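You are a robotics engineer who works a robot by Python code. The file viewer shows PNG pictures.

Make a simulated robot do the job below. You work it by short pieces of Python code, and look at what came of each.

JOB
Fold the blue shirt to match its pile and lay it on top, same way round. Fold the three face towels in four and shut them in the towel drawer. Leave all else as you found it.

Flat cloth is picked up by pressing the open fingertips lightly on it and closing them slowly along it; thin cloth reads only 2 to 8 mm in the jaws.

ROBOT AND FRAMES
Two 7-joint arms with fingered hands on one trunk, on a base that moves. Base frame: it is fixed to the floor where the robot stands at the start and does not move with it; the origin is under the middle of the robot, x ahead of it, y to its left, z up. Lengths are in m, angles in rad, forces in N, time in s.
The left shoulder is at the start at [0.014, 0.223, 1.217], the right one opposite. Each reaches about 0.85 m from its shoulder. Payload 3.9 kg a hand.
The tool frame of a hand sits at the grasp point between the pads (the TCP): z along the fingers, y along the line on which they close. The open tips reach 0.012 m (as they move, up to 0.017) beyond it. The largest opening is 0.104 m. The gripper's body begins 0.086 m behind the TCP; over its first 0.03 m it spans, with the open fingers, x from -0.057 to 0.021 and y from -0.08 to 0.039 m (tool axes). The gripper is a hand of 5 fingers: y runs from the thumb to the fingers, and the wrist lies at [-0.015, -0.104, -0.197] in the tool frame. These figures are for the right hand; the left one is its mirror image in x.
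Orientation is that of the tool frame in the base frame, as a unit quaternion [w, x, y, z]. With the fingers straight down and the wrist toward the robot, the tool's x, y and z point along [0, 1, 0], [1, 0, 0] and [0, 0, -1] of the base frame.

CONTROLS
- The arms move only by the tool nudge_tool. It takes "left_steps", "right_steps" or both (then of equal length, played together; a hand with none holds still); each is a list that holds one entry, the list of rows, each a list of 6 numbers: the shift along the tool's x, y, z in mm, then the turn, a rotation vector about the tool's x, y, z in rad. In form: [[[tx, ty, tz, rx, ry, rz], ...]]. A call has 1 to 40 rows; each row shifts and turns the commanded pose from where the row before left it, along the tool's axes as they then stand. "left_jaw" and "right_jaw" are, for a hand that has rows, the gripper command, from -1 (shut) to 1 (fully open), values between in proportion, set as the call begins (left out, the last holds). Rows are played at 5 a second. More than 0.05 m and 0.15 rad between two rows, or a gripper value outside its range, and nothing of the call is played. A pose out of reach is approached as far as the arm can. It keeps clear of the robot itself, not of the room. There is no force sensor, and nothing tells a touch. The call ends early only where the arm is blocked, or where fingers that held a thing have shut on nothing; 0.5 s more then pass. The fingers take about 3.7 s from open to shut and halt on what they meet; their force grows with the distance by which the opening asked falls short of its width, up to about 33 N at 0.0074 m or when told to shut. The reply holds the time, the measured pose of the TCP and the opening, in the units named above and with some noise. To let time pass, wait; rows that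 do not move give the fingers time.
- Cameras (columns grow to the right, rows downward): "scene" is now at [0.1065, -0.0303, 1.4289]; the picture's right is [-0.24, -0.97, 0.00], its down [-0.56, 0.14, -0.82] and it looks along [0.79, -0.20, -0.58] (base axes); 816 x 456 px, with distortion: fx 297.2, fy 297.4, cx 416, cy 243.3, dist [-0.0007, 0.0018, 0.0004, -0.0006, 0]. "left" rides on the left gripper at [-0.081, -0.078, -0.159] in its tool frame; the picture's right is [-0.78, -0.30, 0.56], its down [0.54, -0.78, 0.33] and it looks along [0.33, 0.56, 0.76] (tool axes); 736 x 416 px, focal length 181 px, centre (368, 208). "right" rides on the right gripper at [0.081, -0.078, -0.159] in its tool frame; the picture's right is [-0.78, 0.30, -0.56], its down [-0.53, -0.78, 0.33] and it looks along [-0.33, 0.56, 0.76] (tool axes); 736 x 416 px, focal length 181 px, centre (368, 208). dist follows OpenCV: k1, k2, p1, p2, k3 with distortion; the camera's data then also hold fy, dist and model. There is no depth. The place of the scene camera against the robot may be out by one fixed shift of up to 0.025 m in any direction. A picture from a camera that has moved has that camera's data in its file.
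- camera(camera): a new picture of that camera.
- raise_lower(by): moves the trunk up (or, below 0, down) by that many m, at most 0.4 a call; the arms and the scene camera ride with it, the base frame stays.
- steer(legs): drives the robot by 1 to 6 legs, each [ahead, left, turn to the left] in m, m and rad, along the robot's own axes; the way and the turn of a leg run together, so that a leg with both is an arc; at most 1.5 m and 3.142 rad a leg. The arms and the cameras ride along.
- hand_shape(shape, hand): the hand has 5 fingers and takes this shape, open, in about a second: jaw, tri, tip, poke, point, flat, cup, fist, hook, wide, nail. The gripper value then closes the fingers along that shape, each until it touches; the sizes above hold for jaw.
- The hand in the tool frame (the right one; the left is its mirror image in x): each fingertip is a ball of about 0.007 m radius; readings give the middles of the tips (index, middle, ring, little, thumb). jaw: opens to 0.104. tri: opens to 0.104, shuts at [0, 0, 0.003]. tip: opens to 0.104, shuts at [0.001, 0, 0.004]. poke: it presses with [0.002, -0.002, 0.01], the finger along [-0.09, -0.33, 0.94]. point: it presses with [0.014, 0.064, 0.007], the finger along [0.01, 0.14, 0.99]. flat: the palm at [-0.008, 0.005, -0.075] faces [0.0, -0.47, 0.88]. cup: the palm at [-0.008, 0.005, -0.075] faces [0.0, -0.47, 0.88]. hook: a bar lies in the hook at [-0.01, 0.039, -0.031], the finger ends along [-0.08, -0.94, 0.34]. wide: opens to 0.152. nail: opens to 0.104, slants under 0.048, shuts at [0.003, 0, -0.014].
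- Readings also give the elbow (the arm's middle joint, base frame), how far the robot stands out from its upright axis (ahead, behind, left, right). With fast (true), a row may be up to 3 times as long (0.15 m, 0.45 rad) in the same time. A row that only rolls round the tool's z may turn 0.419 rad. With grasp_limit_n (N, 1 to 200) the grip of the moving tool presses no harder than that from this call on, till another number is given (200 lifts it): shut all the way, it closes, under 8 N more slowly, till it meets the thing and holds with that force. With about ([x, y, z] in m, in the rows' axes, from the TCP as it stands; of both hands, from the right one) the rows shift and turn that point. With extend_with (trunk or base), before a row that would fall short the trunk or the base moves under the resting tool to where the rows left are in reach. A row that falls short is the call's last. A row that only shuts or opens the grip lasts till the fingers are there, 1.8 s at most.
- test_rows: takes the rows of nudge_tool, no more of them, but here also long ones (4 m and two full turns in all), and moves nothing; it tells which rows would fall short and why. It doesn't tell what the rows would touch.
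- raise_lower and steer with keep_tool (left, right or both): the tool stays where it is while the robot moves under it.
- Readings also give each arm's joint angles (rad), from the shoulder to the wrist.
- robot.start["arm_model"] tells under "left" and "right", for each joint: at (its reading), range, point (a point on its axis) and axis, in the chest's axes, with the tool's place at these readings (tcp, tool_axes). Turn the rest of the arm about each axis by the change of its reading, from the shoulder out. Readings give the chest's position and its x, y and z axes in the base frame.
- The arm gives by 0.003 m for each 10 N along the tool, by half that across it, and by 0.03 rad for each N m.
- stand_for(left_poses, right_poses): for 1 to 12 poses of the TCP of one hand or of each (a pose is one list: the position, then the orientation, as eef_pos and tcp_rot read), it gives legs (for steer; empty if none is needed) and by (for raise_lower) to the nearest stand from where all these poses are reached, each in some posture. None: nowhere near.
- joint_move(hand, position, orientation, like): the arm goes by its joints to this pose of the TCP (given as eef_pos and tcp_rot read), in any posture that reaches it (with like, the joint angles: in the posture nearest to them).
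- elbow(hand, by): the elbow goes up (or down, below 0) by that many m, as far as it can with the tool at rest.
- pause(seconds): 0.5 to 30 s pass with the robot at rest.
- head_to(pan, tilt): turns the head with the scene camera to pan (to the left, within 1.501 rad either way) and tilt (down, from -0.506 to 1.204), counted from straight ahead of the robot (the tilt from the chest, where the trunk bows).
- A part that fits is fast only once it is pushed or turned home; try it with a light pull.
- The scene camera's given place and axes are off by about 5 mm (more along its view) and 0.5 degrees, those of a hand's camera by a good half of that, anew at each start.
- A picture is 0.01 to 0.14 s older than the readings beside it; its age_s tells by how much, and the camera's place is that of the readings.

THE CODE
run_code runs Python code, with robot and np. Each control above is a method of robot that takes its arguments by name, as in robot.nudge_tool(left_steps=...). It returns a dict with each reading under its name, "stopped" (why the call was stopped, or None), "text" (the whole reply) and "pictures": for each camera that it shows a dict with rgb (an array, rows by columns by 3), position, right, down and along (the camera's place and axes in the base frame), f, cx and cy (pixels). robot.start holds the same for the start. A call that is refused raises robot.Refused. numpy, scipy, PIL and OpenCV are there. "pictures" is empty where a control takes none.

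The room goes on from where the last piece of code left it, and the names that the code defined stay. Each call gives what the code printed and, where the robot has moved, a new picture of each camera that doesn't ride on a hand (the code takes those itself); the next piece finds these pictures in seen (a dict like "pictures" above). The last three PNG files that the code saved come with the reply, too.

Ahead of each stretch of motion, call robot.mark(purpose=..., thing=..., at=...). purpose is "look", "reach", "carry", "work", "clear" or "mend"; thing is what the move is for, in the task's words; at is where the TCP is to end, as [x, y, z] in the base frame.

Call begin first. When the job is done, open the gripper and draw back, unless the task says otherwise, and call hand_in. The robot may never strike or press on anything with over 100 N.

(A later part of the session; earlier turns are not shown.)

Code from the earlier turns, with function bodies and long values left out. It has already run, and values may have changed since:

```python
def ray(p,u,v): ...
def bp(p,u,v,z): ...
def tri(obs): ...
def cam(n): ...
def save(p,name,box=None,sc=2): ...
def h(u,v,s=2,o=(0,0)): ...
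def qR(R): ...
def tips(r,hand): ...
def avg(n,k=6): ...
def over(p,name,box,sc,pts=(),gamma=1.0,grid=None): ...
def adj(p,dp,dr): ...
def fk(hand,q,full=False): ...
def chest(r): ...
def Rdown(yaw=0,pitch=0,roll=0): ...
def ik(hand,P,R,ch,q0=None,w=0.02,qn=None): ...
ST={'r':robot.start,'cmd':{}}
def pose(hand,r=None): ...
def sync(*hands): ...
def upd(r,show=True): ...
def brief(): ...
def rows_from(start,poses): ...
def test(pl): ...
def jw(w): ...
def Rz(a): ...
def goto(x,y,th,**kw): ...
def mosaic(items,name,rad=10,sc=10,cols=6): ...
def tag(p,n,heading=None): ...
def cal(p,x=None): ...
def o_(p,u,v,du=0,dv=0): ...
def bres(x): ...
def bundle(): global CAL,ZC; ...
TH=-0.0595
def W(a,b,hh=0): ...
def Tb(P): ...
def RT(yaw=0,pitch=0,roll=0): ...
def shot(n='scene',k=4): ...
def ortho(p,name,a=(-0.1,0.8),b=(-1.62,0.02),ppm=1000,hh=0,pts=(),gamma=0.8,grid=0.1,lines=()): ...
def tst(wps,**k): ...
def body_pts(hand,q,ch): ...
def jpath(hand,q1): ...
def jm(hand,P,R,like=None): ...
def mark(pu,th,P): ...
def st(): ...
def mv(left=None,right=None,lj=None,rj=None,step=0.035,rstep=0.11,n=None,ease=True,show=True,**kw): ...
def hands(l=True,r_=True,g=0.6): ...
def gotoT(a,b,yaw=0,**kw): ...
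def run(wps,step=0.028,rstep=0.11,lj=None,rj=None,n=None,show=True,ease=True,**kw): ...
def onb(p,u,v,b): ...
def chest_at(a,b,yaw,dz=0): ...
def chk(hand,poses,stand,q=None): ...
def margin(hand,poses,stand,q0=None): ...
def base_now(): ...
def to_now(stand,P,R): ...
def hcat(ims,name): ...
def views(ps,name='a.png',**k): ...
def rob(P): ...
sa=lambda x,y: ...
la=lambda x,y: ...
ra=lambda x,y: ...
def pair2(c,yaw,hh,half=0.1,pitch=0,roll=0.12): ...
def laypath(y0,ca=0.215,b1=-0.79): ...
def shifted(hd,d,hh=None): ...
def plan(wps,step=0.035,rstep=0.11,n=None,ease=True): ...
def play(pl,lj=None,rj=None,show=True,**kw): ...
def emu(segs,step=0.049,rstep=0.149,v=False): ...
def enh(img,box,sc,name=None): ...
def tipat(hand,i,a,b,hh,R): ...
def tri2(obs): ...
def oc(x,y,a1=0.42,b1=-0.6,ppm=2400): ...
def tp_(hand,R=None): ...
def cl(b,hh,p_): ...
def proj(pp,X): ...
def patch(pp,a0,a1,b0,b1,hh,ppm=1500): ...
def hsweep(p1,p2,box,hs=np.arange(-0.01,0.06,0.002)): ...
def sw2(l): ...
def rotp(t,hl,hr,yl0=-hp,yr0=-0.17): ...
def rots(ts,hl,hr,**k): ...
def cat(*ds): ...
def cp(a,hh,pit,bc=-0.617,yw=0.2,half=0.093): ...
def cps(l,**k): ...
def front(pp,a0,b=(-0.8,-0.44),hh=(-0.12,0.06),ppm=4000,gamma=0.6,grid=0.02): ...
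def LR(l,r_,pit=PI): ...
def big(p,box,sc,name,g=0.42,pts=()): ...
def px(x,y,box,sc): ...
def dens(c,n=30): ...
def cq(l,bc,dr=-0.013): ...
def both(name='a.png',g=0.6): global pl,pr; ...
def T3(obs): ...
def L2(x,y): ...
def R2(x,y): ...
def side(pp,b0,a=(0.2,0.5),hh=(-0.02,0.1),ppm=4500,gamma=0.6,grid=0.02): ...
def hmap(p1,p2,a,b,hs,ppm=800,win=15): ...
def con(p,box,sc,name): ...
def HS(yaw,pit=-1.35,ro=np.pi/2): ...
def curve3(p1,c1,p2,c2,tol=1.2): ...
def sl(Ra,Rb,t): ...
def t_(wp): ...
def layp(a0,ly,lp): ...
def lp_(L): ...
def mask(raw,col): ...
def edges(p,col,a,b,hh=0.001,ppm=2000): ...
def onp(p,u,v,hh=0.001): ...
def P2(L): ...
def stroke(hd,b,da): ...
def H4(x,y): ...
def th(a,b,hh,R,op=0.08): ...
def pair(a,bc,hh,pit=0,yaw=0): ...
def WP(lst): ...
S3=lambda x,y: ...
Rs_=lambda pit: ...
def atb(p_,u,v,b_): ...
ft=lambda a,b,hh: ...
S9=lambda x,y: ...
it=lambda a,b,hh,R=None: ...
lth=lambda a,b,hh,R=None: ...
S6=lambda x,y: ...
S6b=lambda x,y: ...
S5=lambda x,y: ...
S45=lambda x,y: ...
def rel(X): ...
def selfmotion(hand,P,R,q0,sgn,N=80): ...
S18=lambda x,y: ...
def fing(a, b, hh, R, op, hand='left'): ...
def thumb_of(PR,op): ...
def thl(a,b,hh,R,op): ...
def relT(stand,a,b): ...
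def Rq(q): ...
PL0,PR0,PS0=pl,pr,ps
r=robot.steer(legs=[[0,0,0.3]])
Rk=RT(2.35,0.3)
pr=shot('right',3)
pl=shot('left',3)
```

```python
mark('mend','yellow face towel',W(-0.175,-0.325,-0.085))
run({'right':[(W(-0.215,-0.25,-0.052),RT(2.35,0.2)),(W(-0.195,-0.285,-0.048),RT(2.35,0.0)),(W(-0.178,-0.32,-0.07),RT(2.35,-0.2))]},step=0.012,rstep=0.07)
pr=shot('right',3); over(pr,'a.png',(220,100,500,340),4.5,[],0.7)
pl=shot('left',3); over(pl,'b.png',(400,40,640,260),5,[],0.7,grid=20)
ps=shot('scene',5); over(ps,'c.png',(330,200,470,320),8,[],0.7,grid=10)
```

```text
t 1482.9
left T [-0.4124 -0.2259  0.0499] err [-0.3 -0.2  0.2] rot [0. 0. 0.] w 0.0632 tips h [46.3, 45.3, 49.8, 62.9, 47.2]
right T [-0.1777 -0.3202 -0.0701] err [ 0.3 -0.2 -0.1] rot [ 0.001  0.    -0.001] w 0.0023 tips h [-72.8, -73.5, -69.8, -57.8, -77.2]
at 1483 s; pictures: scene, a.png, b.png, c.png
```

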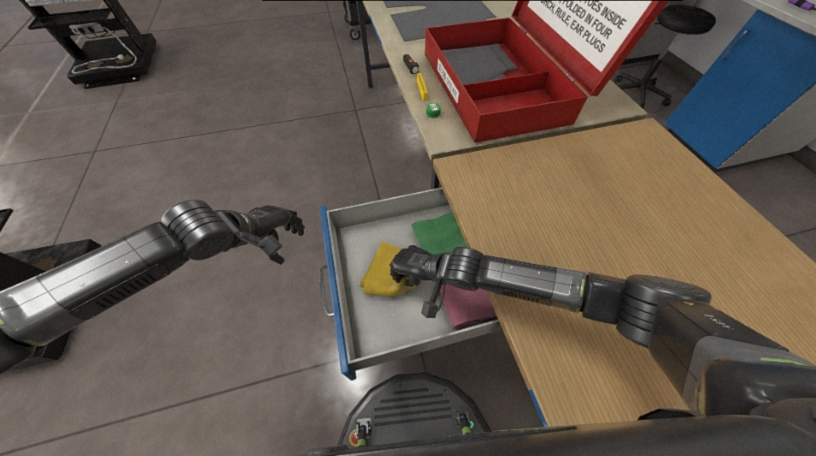

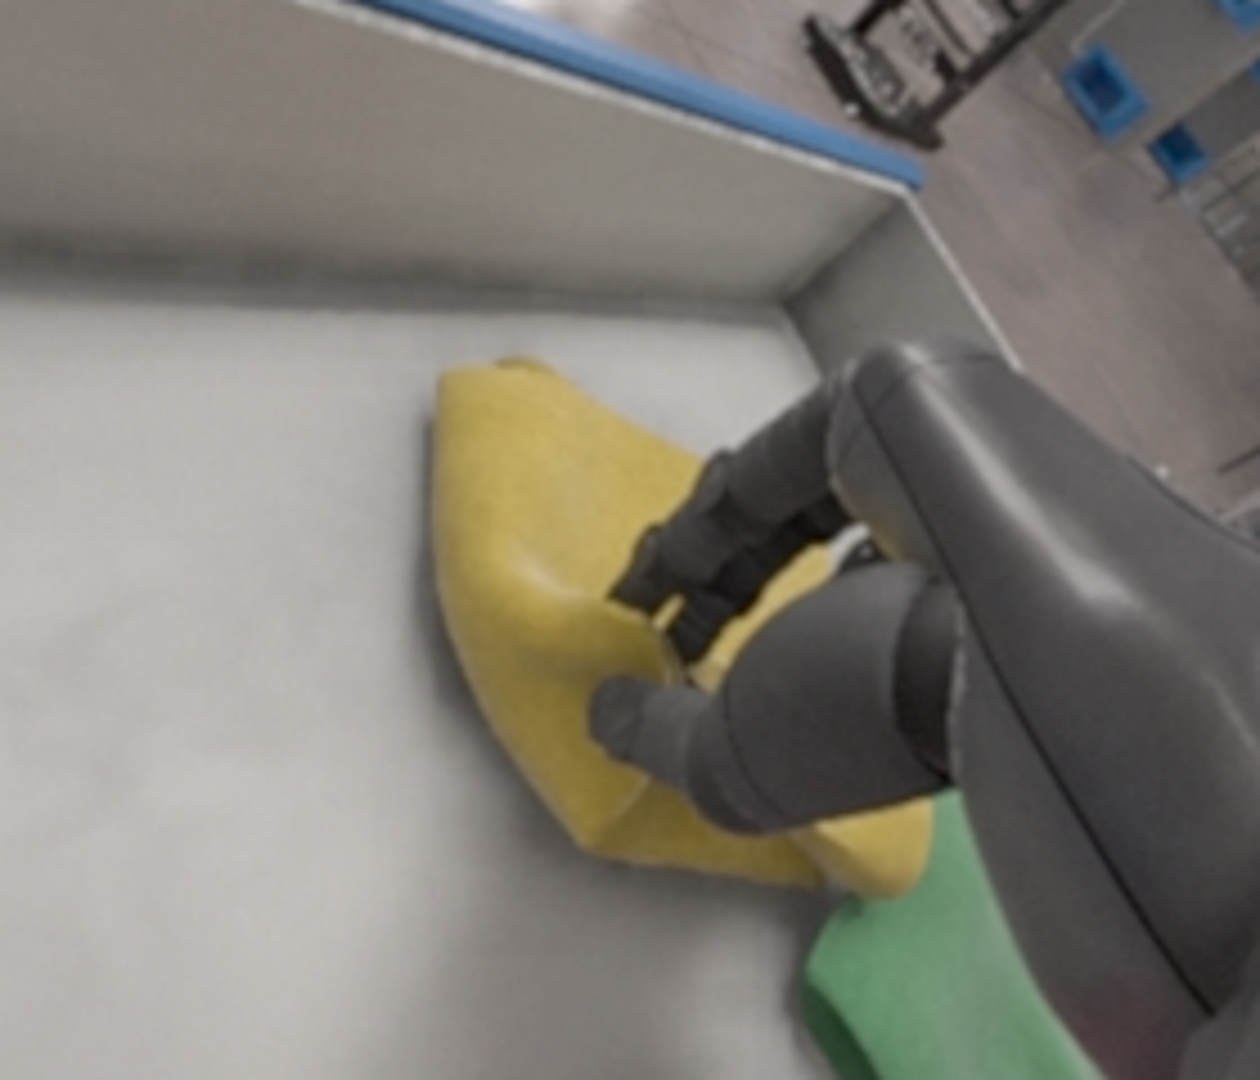

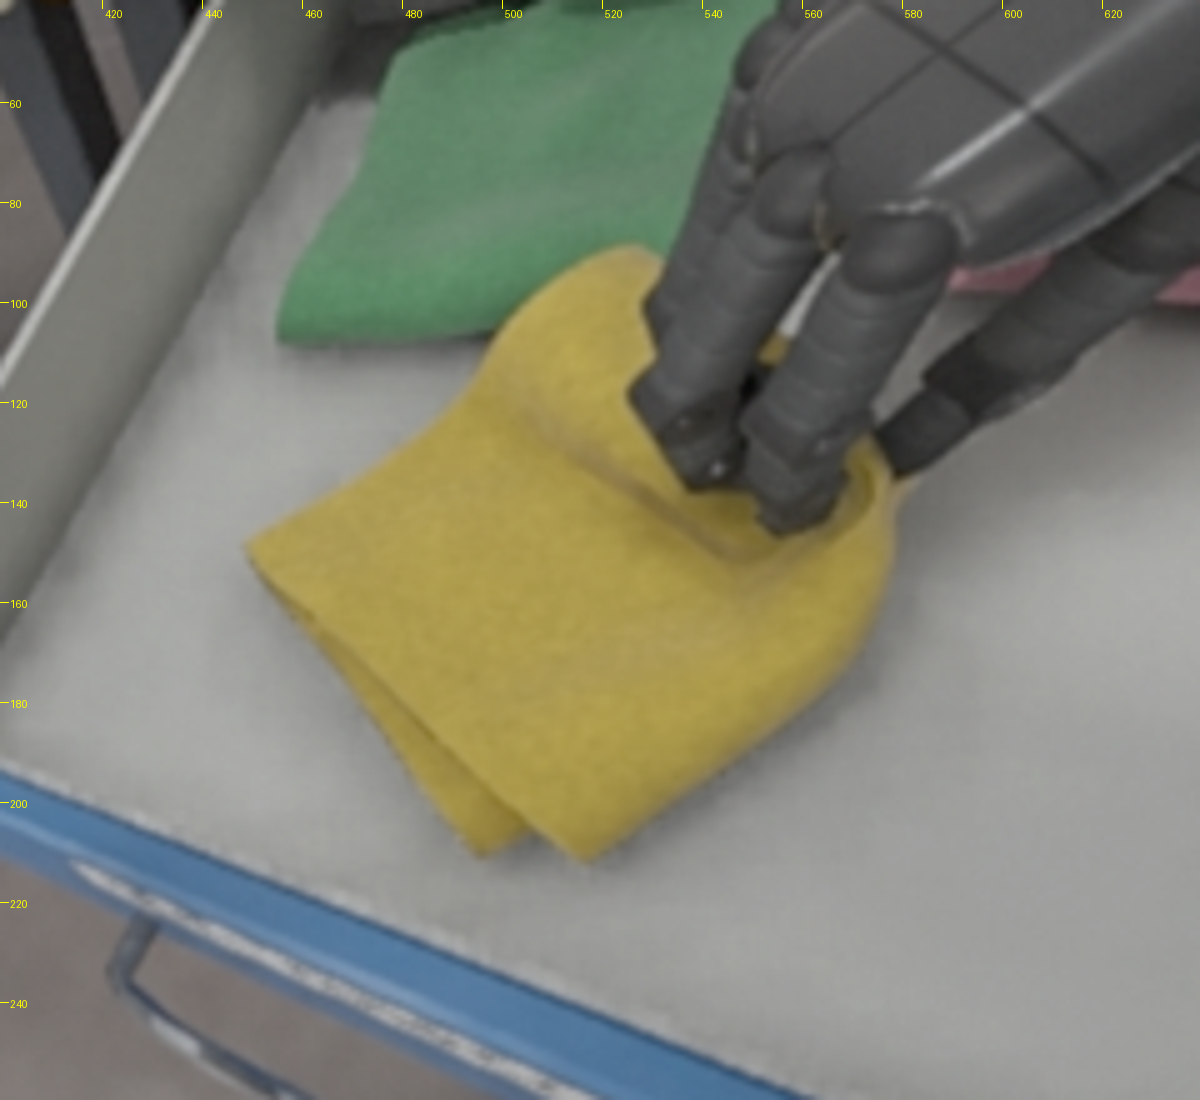

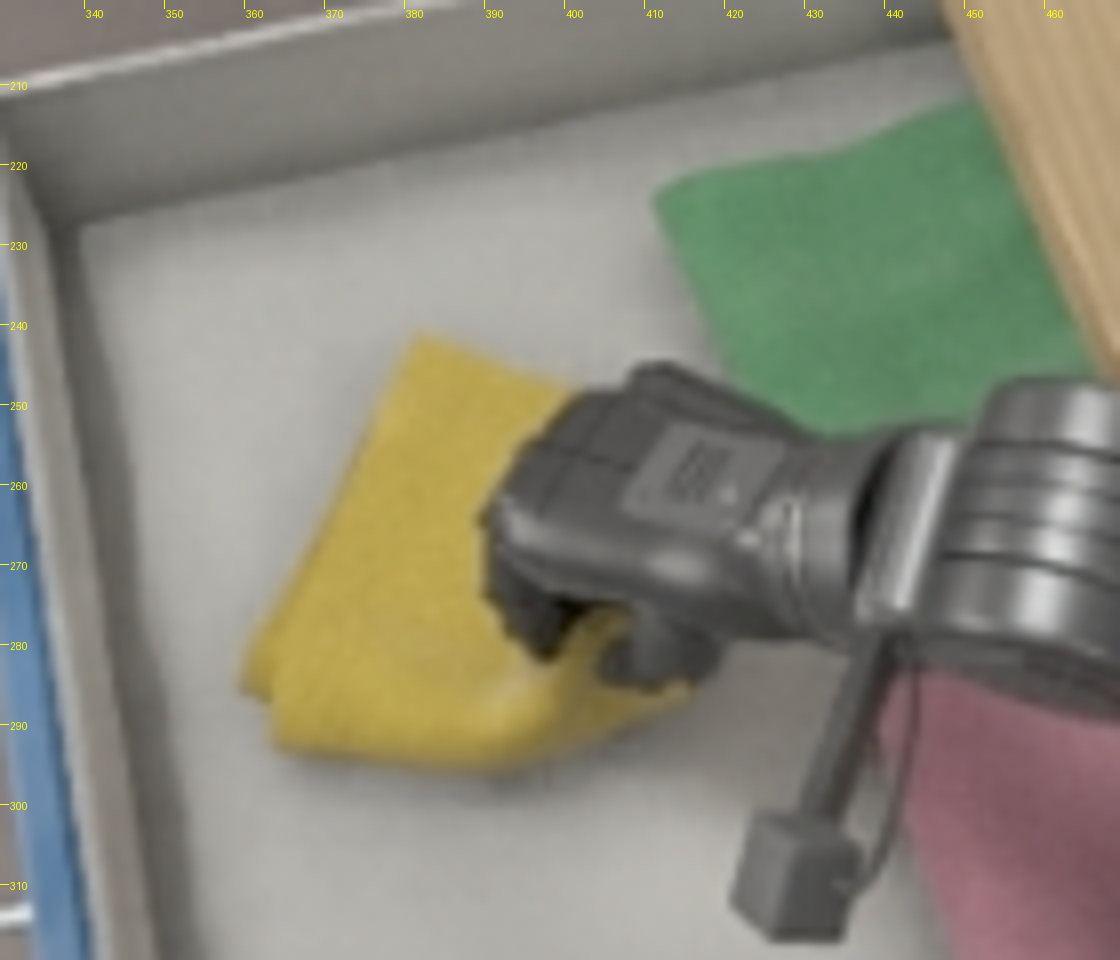

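```python
run({'right':[(W(-0.178,-0.35,-0.076),RT(2.48,-0.25)),(W(-0.175,-0.385,-0.092),RT(2.6,-0.32))]},step=0.012,rstep=0.07)
pr=shot('right',3); over(pr,'a.png',(220,100,500,340),4.5,[],0.7)
pl=shot('left',3); over(pl,'b.png',(440,40,700,270),4.5,[],0.7,grid=20)
ps=shot('scene',5); over(ps,'c.png',(330,210,470,330),8,[],0.7,grid=10)
```

```text
t 1484.7
left T [-0.4123 -0.2258  0.0499] err [-0.2 -0.1  0.2] rot [-0.002  0.001  0.   ] w 0.0632 tips h [46.2, 45.2, 49.7, 62.8, 47.3]
right T [-0.175  -0.3854 -0.0917] err [ 0.  -0.4  0.3] rot [ 0.003 -0.001 -0.005] w 0.0026 tips h [-93.2, -93.8, -91.1, -79.4, -100.7]
at 1485 s; pictures: scene, a.png, b.png, c.png
```

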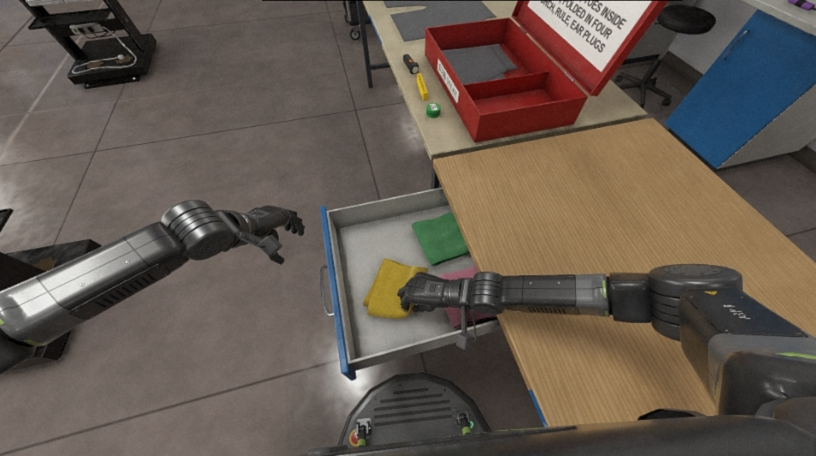

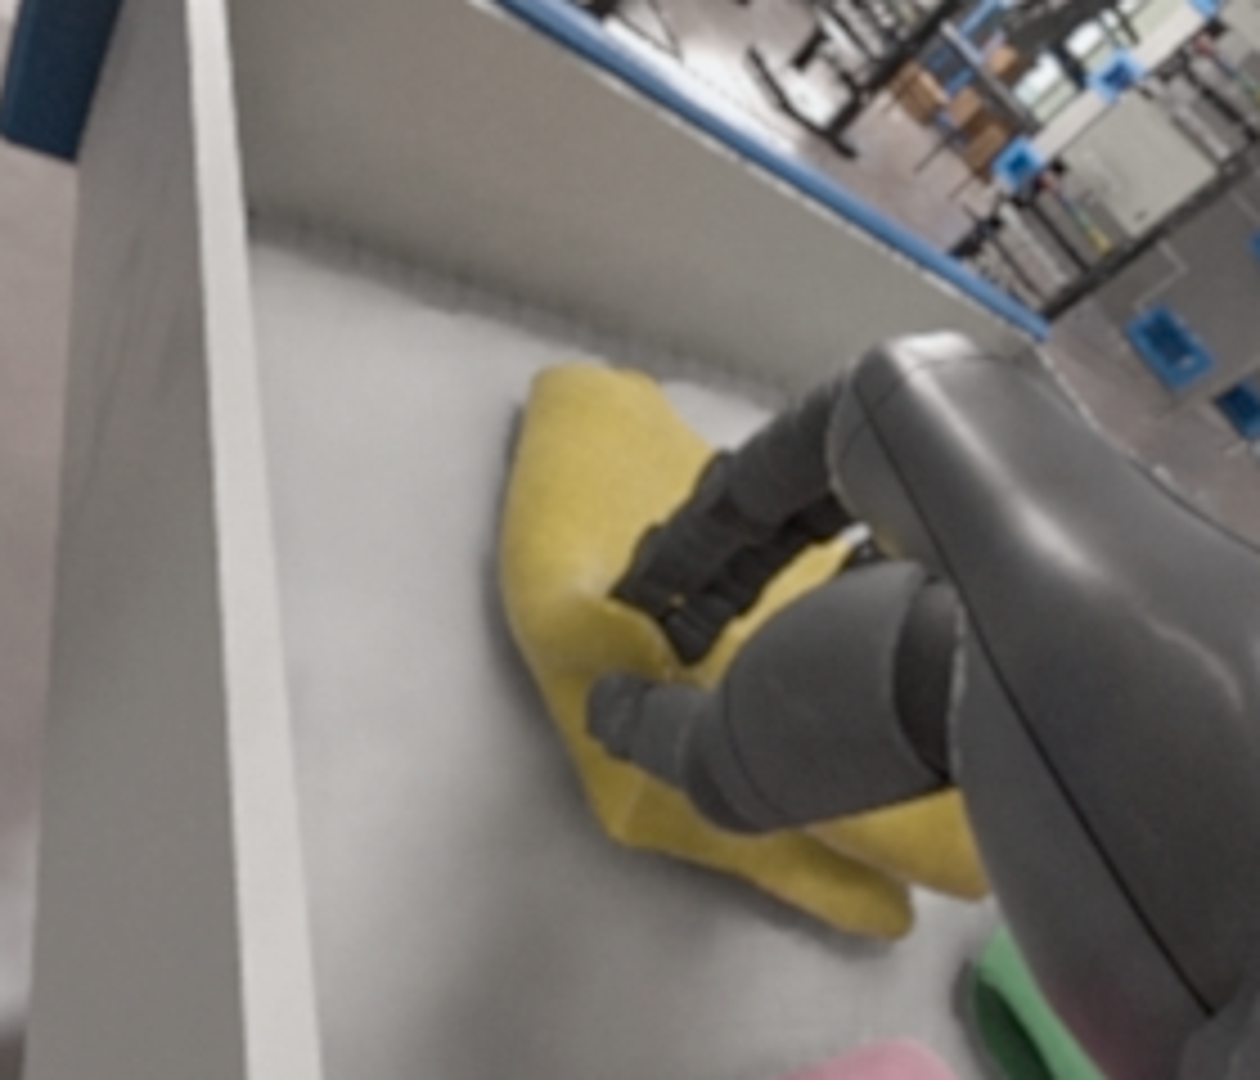

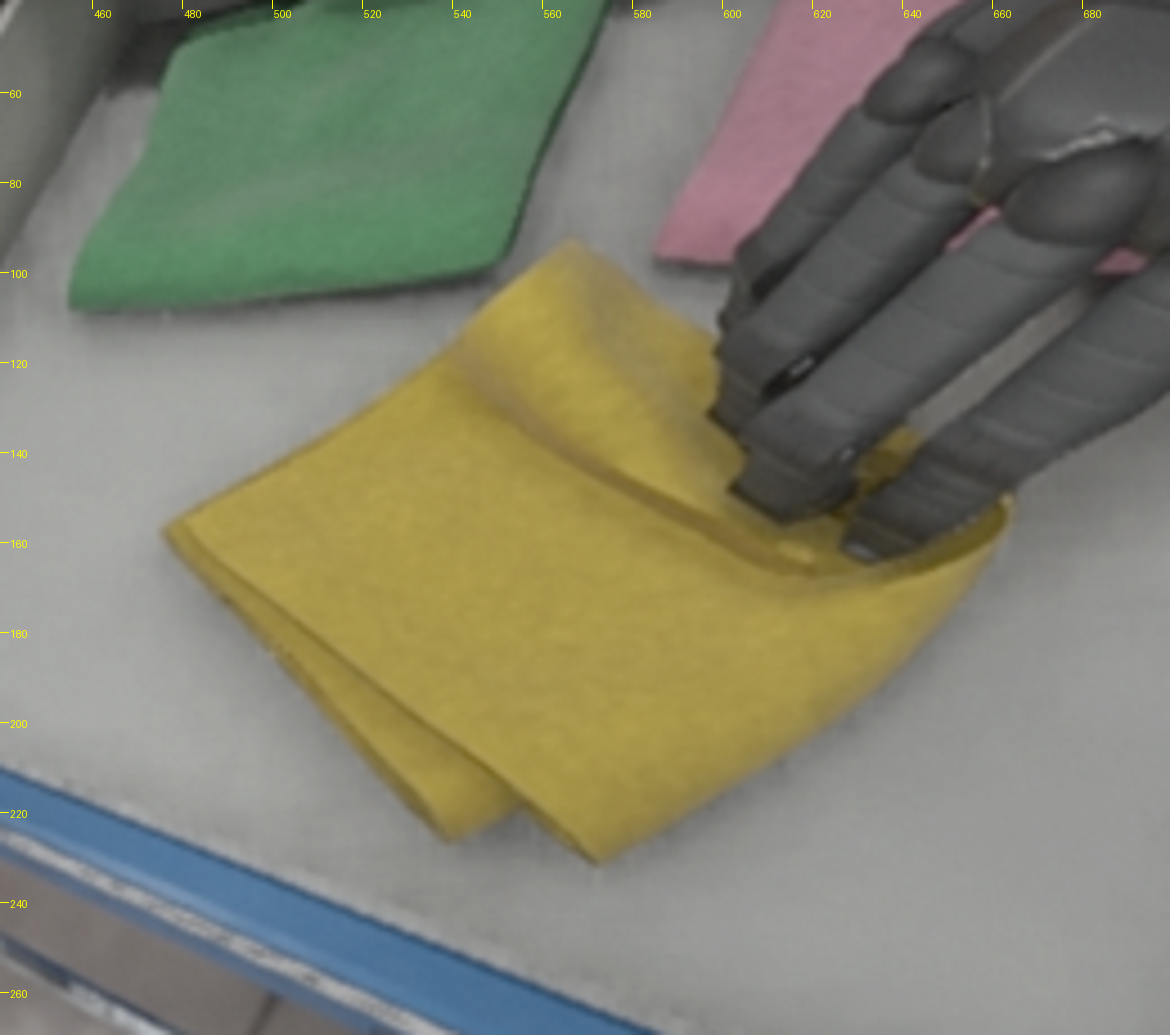

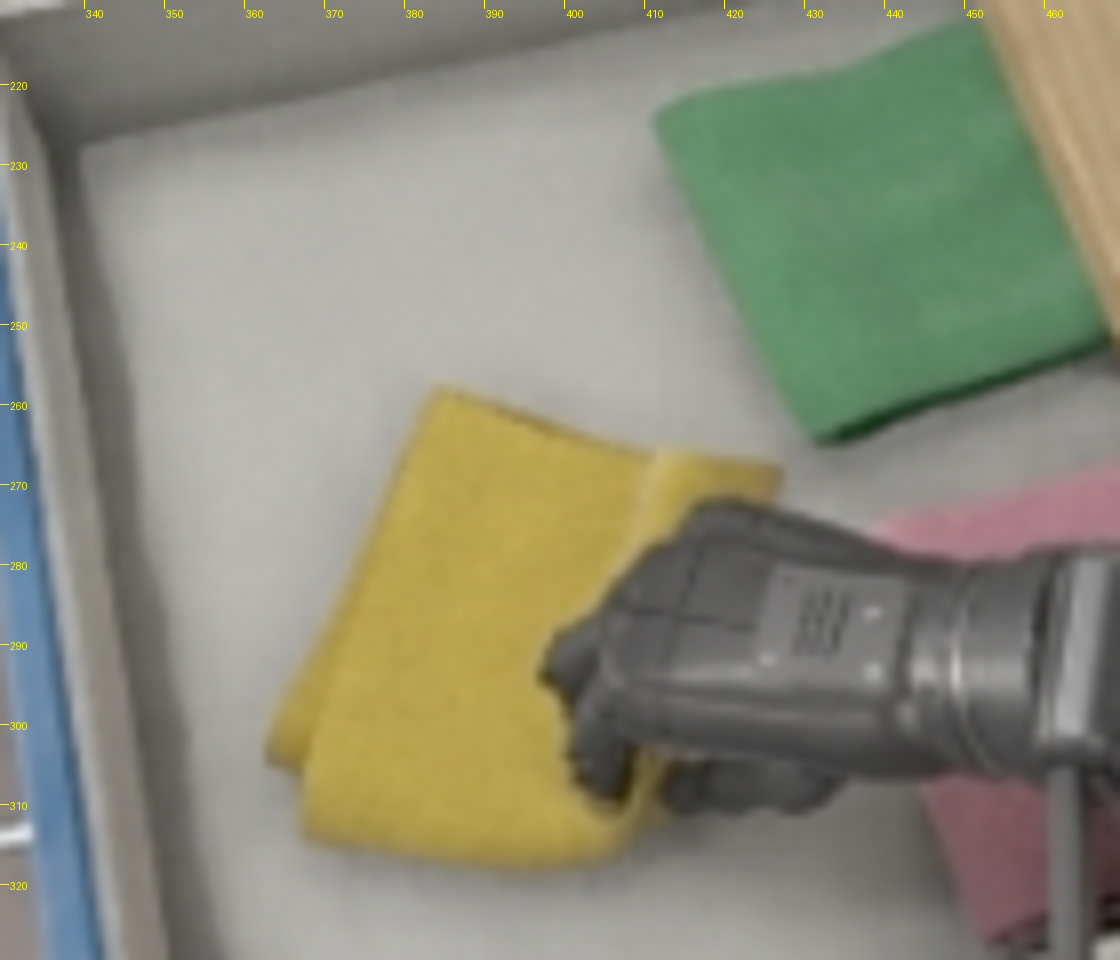

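```python
Rk2=RT(2.6,-0.1)
run({'right':[(W(-0.16,-0.394,-0.088),RT(2.6,-0.2))]},n=6,rj=0.04,ease=False,show=False)
run({'right':[(W(-0.135,-0.408,-0.09),Rk2),(W(-0.125,-0.41,-0.06),RT(2.5,0.0)),(W(-0.11,-0.39,0.03),RT(2.0,0.1))]},step=0.015,rstep=0.1)
pr=shot('right',3); over(pr,'a.png',(200,60,480,300),4.5,[],0.7)
pl=shot('left',3); over(pl,'b.png',(440,40,700,270),4.5,[],0.7,grid=20)
ps=shot('scene',5); over(ps,'c.png',(330,210,470,330),8,[],0.7,grid=10)
```

```text
t 1489.5
left T [-0.4122 -0.2259  0.0498] err [-0.1 -0.2  0.1] rot [-0.002  0.001  0.   ] w 0.0632 tips h [46.1, 45.1, 49.6, 62.7, 47.2]
right T [-0.1105 -0.3905  0.0302] err [-0.5 -0.5  0.2] rot [ 0.005 -0.001 -0.001] w 0.0411 tips h [24.0, 23.8, 27.9, 39.9, 30.1]
at 1490 s; pictures: scene, a.png, b.png, c.png
```

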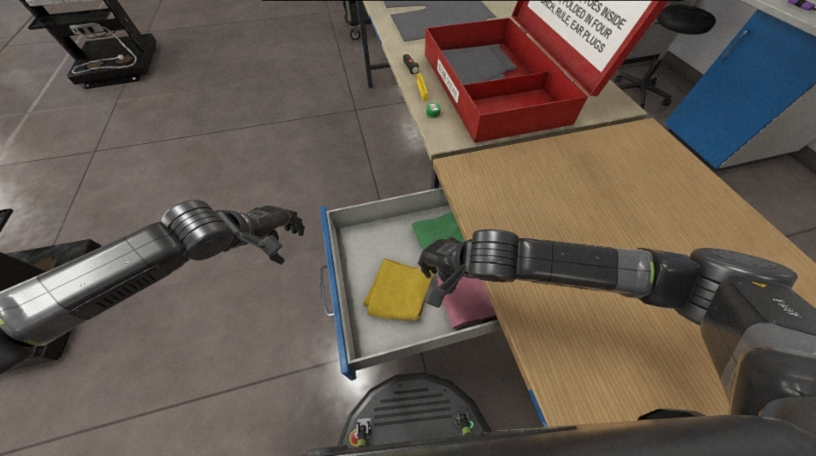

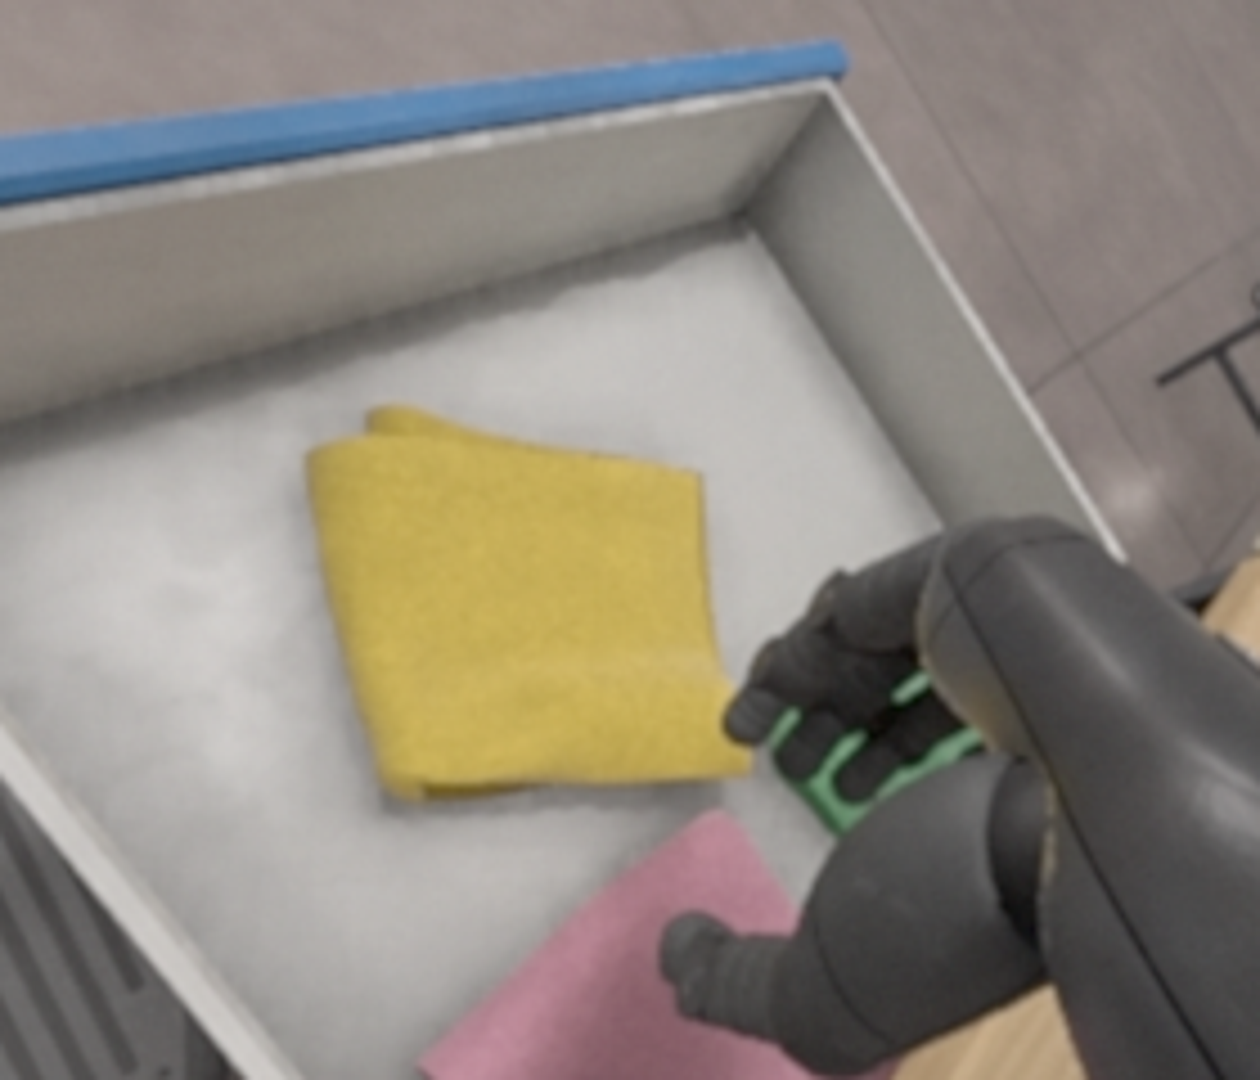

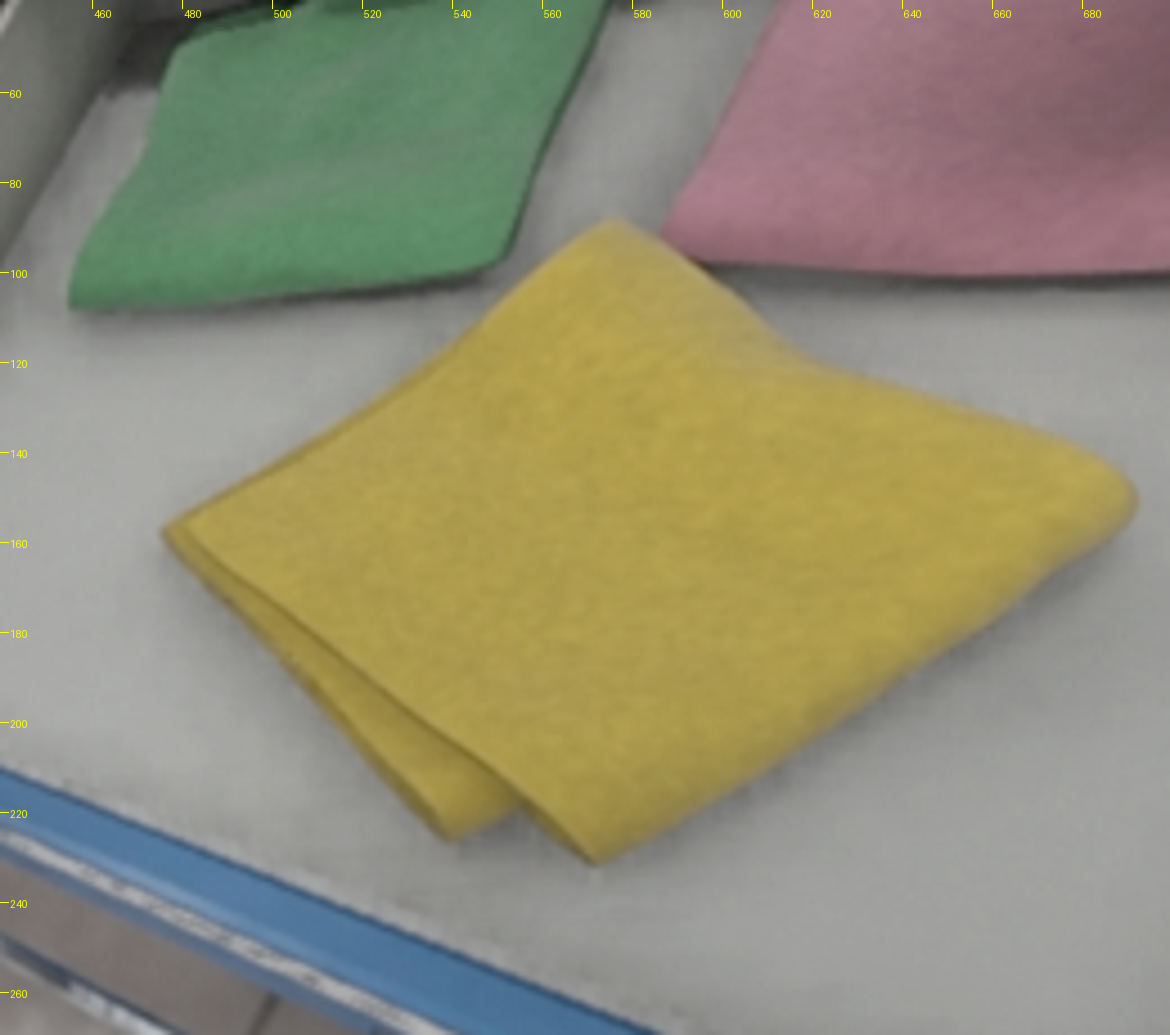

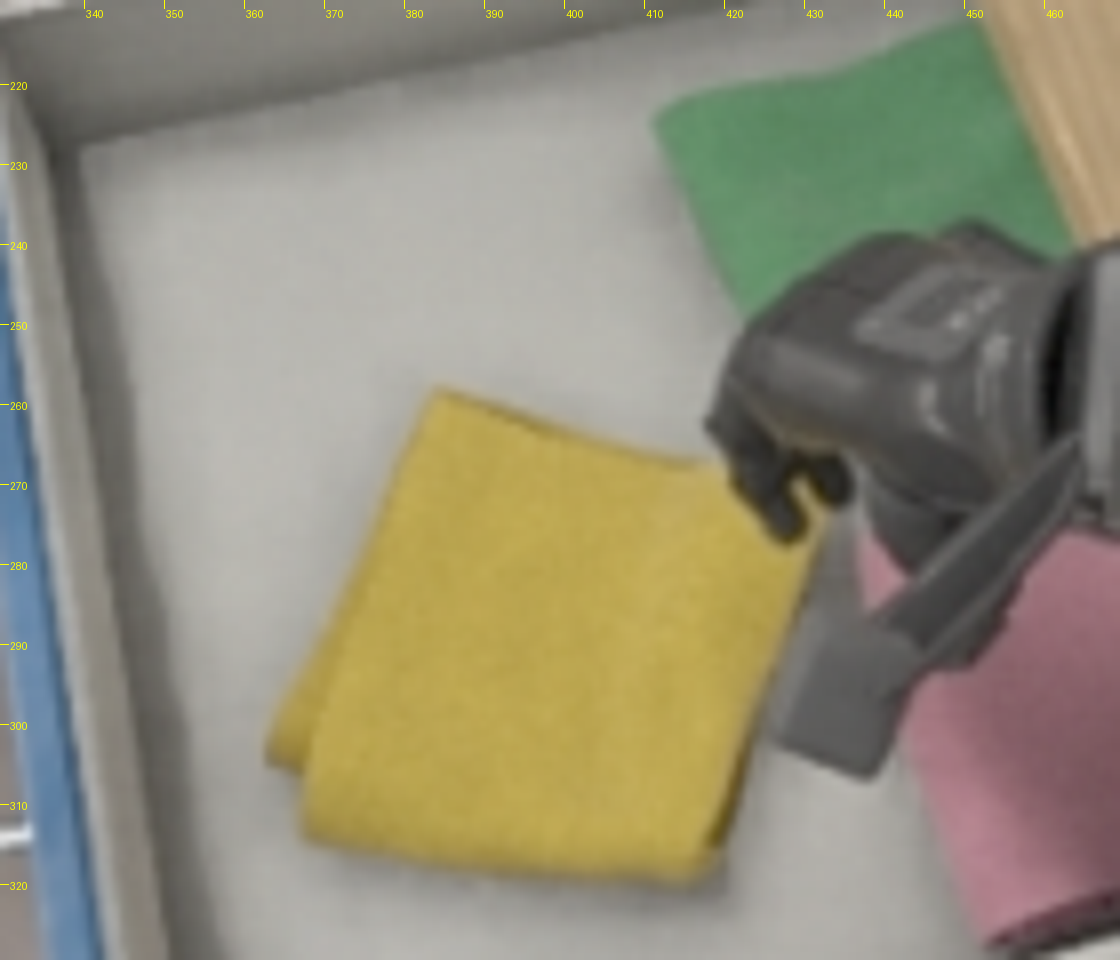

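```python
pr=shot('right',6); pl=shot('left',6); ps=shot('scene',8)
kw=dict(a=(-0.34,-0.06),b=(-0.46,-0.18),ppm=3600,hh=-0.113,grid=0.05)
ortho(pl,'a.png',**kw); ortho(ps,'b.png',**kw); ortho(pr,'c.png',**kw)
```

```text
at 1490 s; pictures: a.png, b.png, c.png
```

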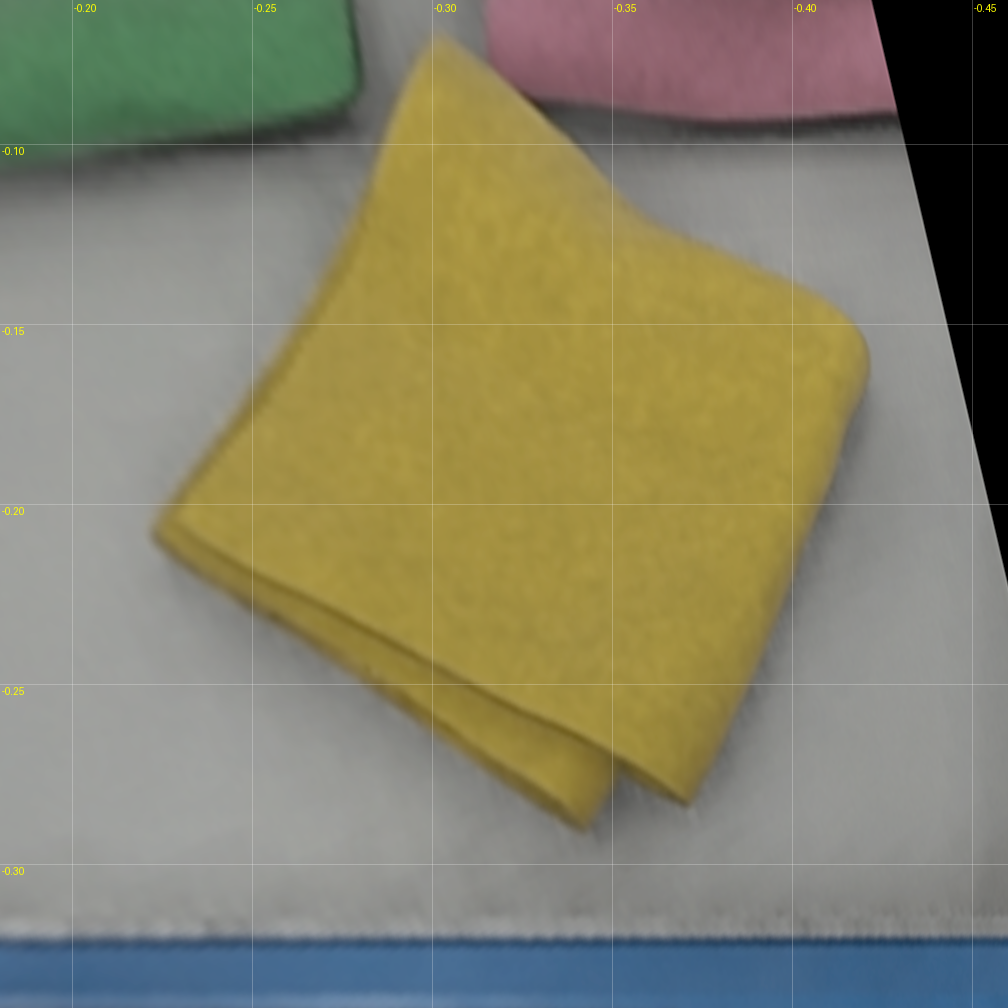

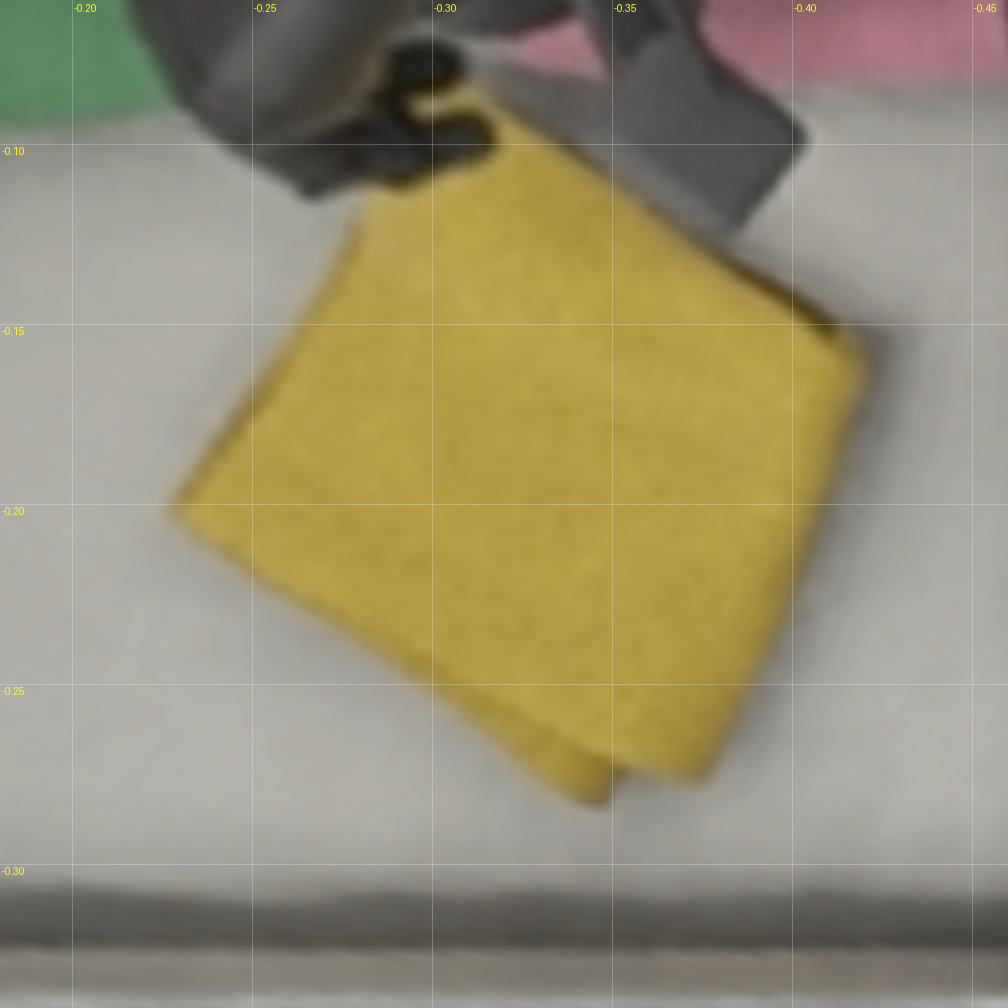

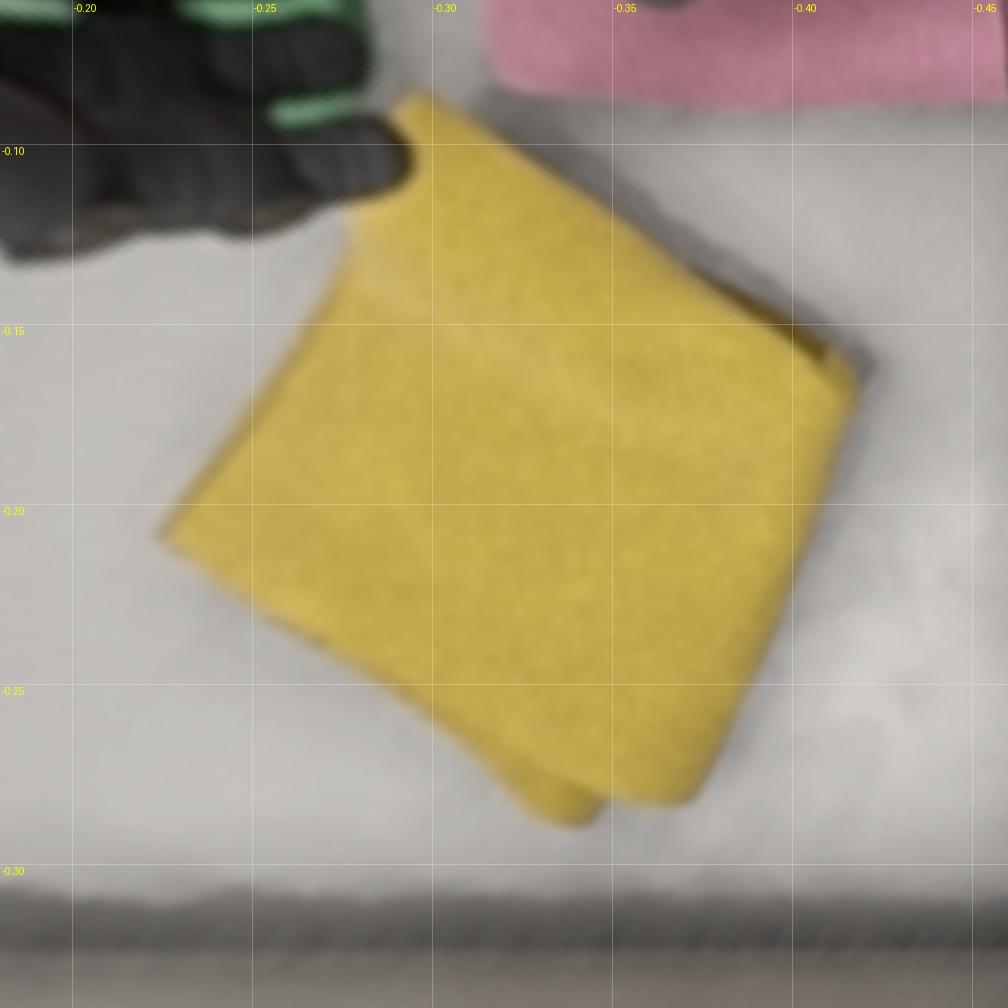

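```python
def fakecam(p_now,hand,P,R):
    P0,R0_=pose(hand); q=dict(p_now); M=R@R0_.T
    q['position']=P+M@(np.array(p_now['position'])-P0)
    for k in('right','down','along'): q[k]=M@np.array(p_now[k])
    return q
pq=fakecam(pr,'right',W(-0.175,-0.3854,-0.0917),RT(2.6,-0.32))
f=lambda u,v,hh:onp(pq,220+u/4.5,100+v/4.5,hh)
for hh_ in (-0.124,-0.118,-0.11):
    print(hh_,'bottom roll end',f(905,935,hh_),'mid',f(750,875,hh_),'kink',f(615,843,hh_),'top roll end',f(985,895,hh_),'spine near',f(540,375,hh_))
over(pl,'a.png',(465,130,600,245),10,[],0.55,grid=10)
over(pr,'b.png',(255,135,380,250),10,[],0.55,grid=10)
```

```text
-0.124 bottom roll end [-0.1013 -0.2914 -0.124 ] mid [-0.1273 -0.3446 -0.124 ] kink [-0.1415 -0.3844 -0.124 ] top roll end [-0.1021 -0.2406 -0.124 ] spine near [-0.2917 -0.3627 -0.124 ]
-0.118 bottom roll end [-0.1018 -0.2999 -0.118 ] mid [-0.1267 -0.3511 -0.118 ] kink [-0.1404 -0.3894 -0.118 ] top roll end [-0.1025 -0.2512 -0.118 ] spine near [-0.2848 -0.3685 -0.118 ]
-0.11 bottom roll end [-0.1024 -0.3114 -0.11  ] mid [-0.126  -0.3598 -0.11  ] kink [-0.139  -0.3961 -0.11  ] top roll end [-0.1031 -0.2652 -0.11  ] spine near [-0.2757 -0.3763 -0.11  ]
at 1490 s; pictures: a.png, b.png
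```

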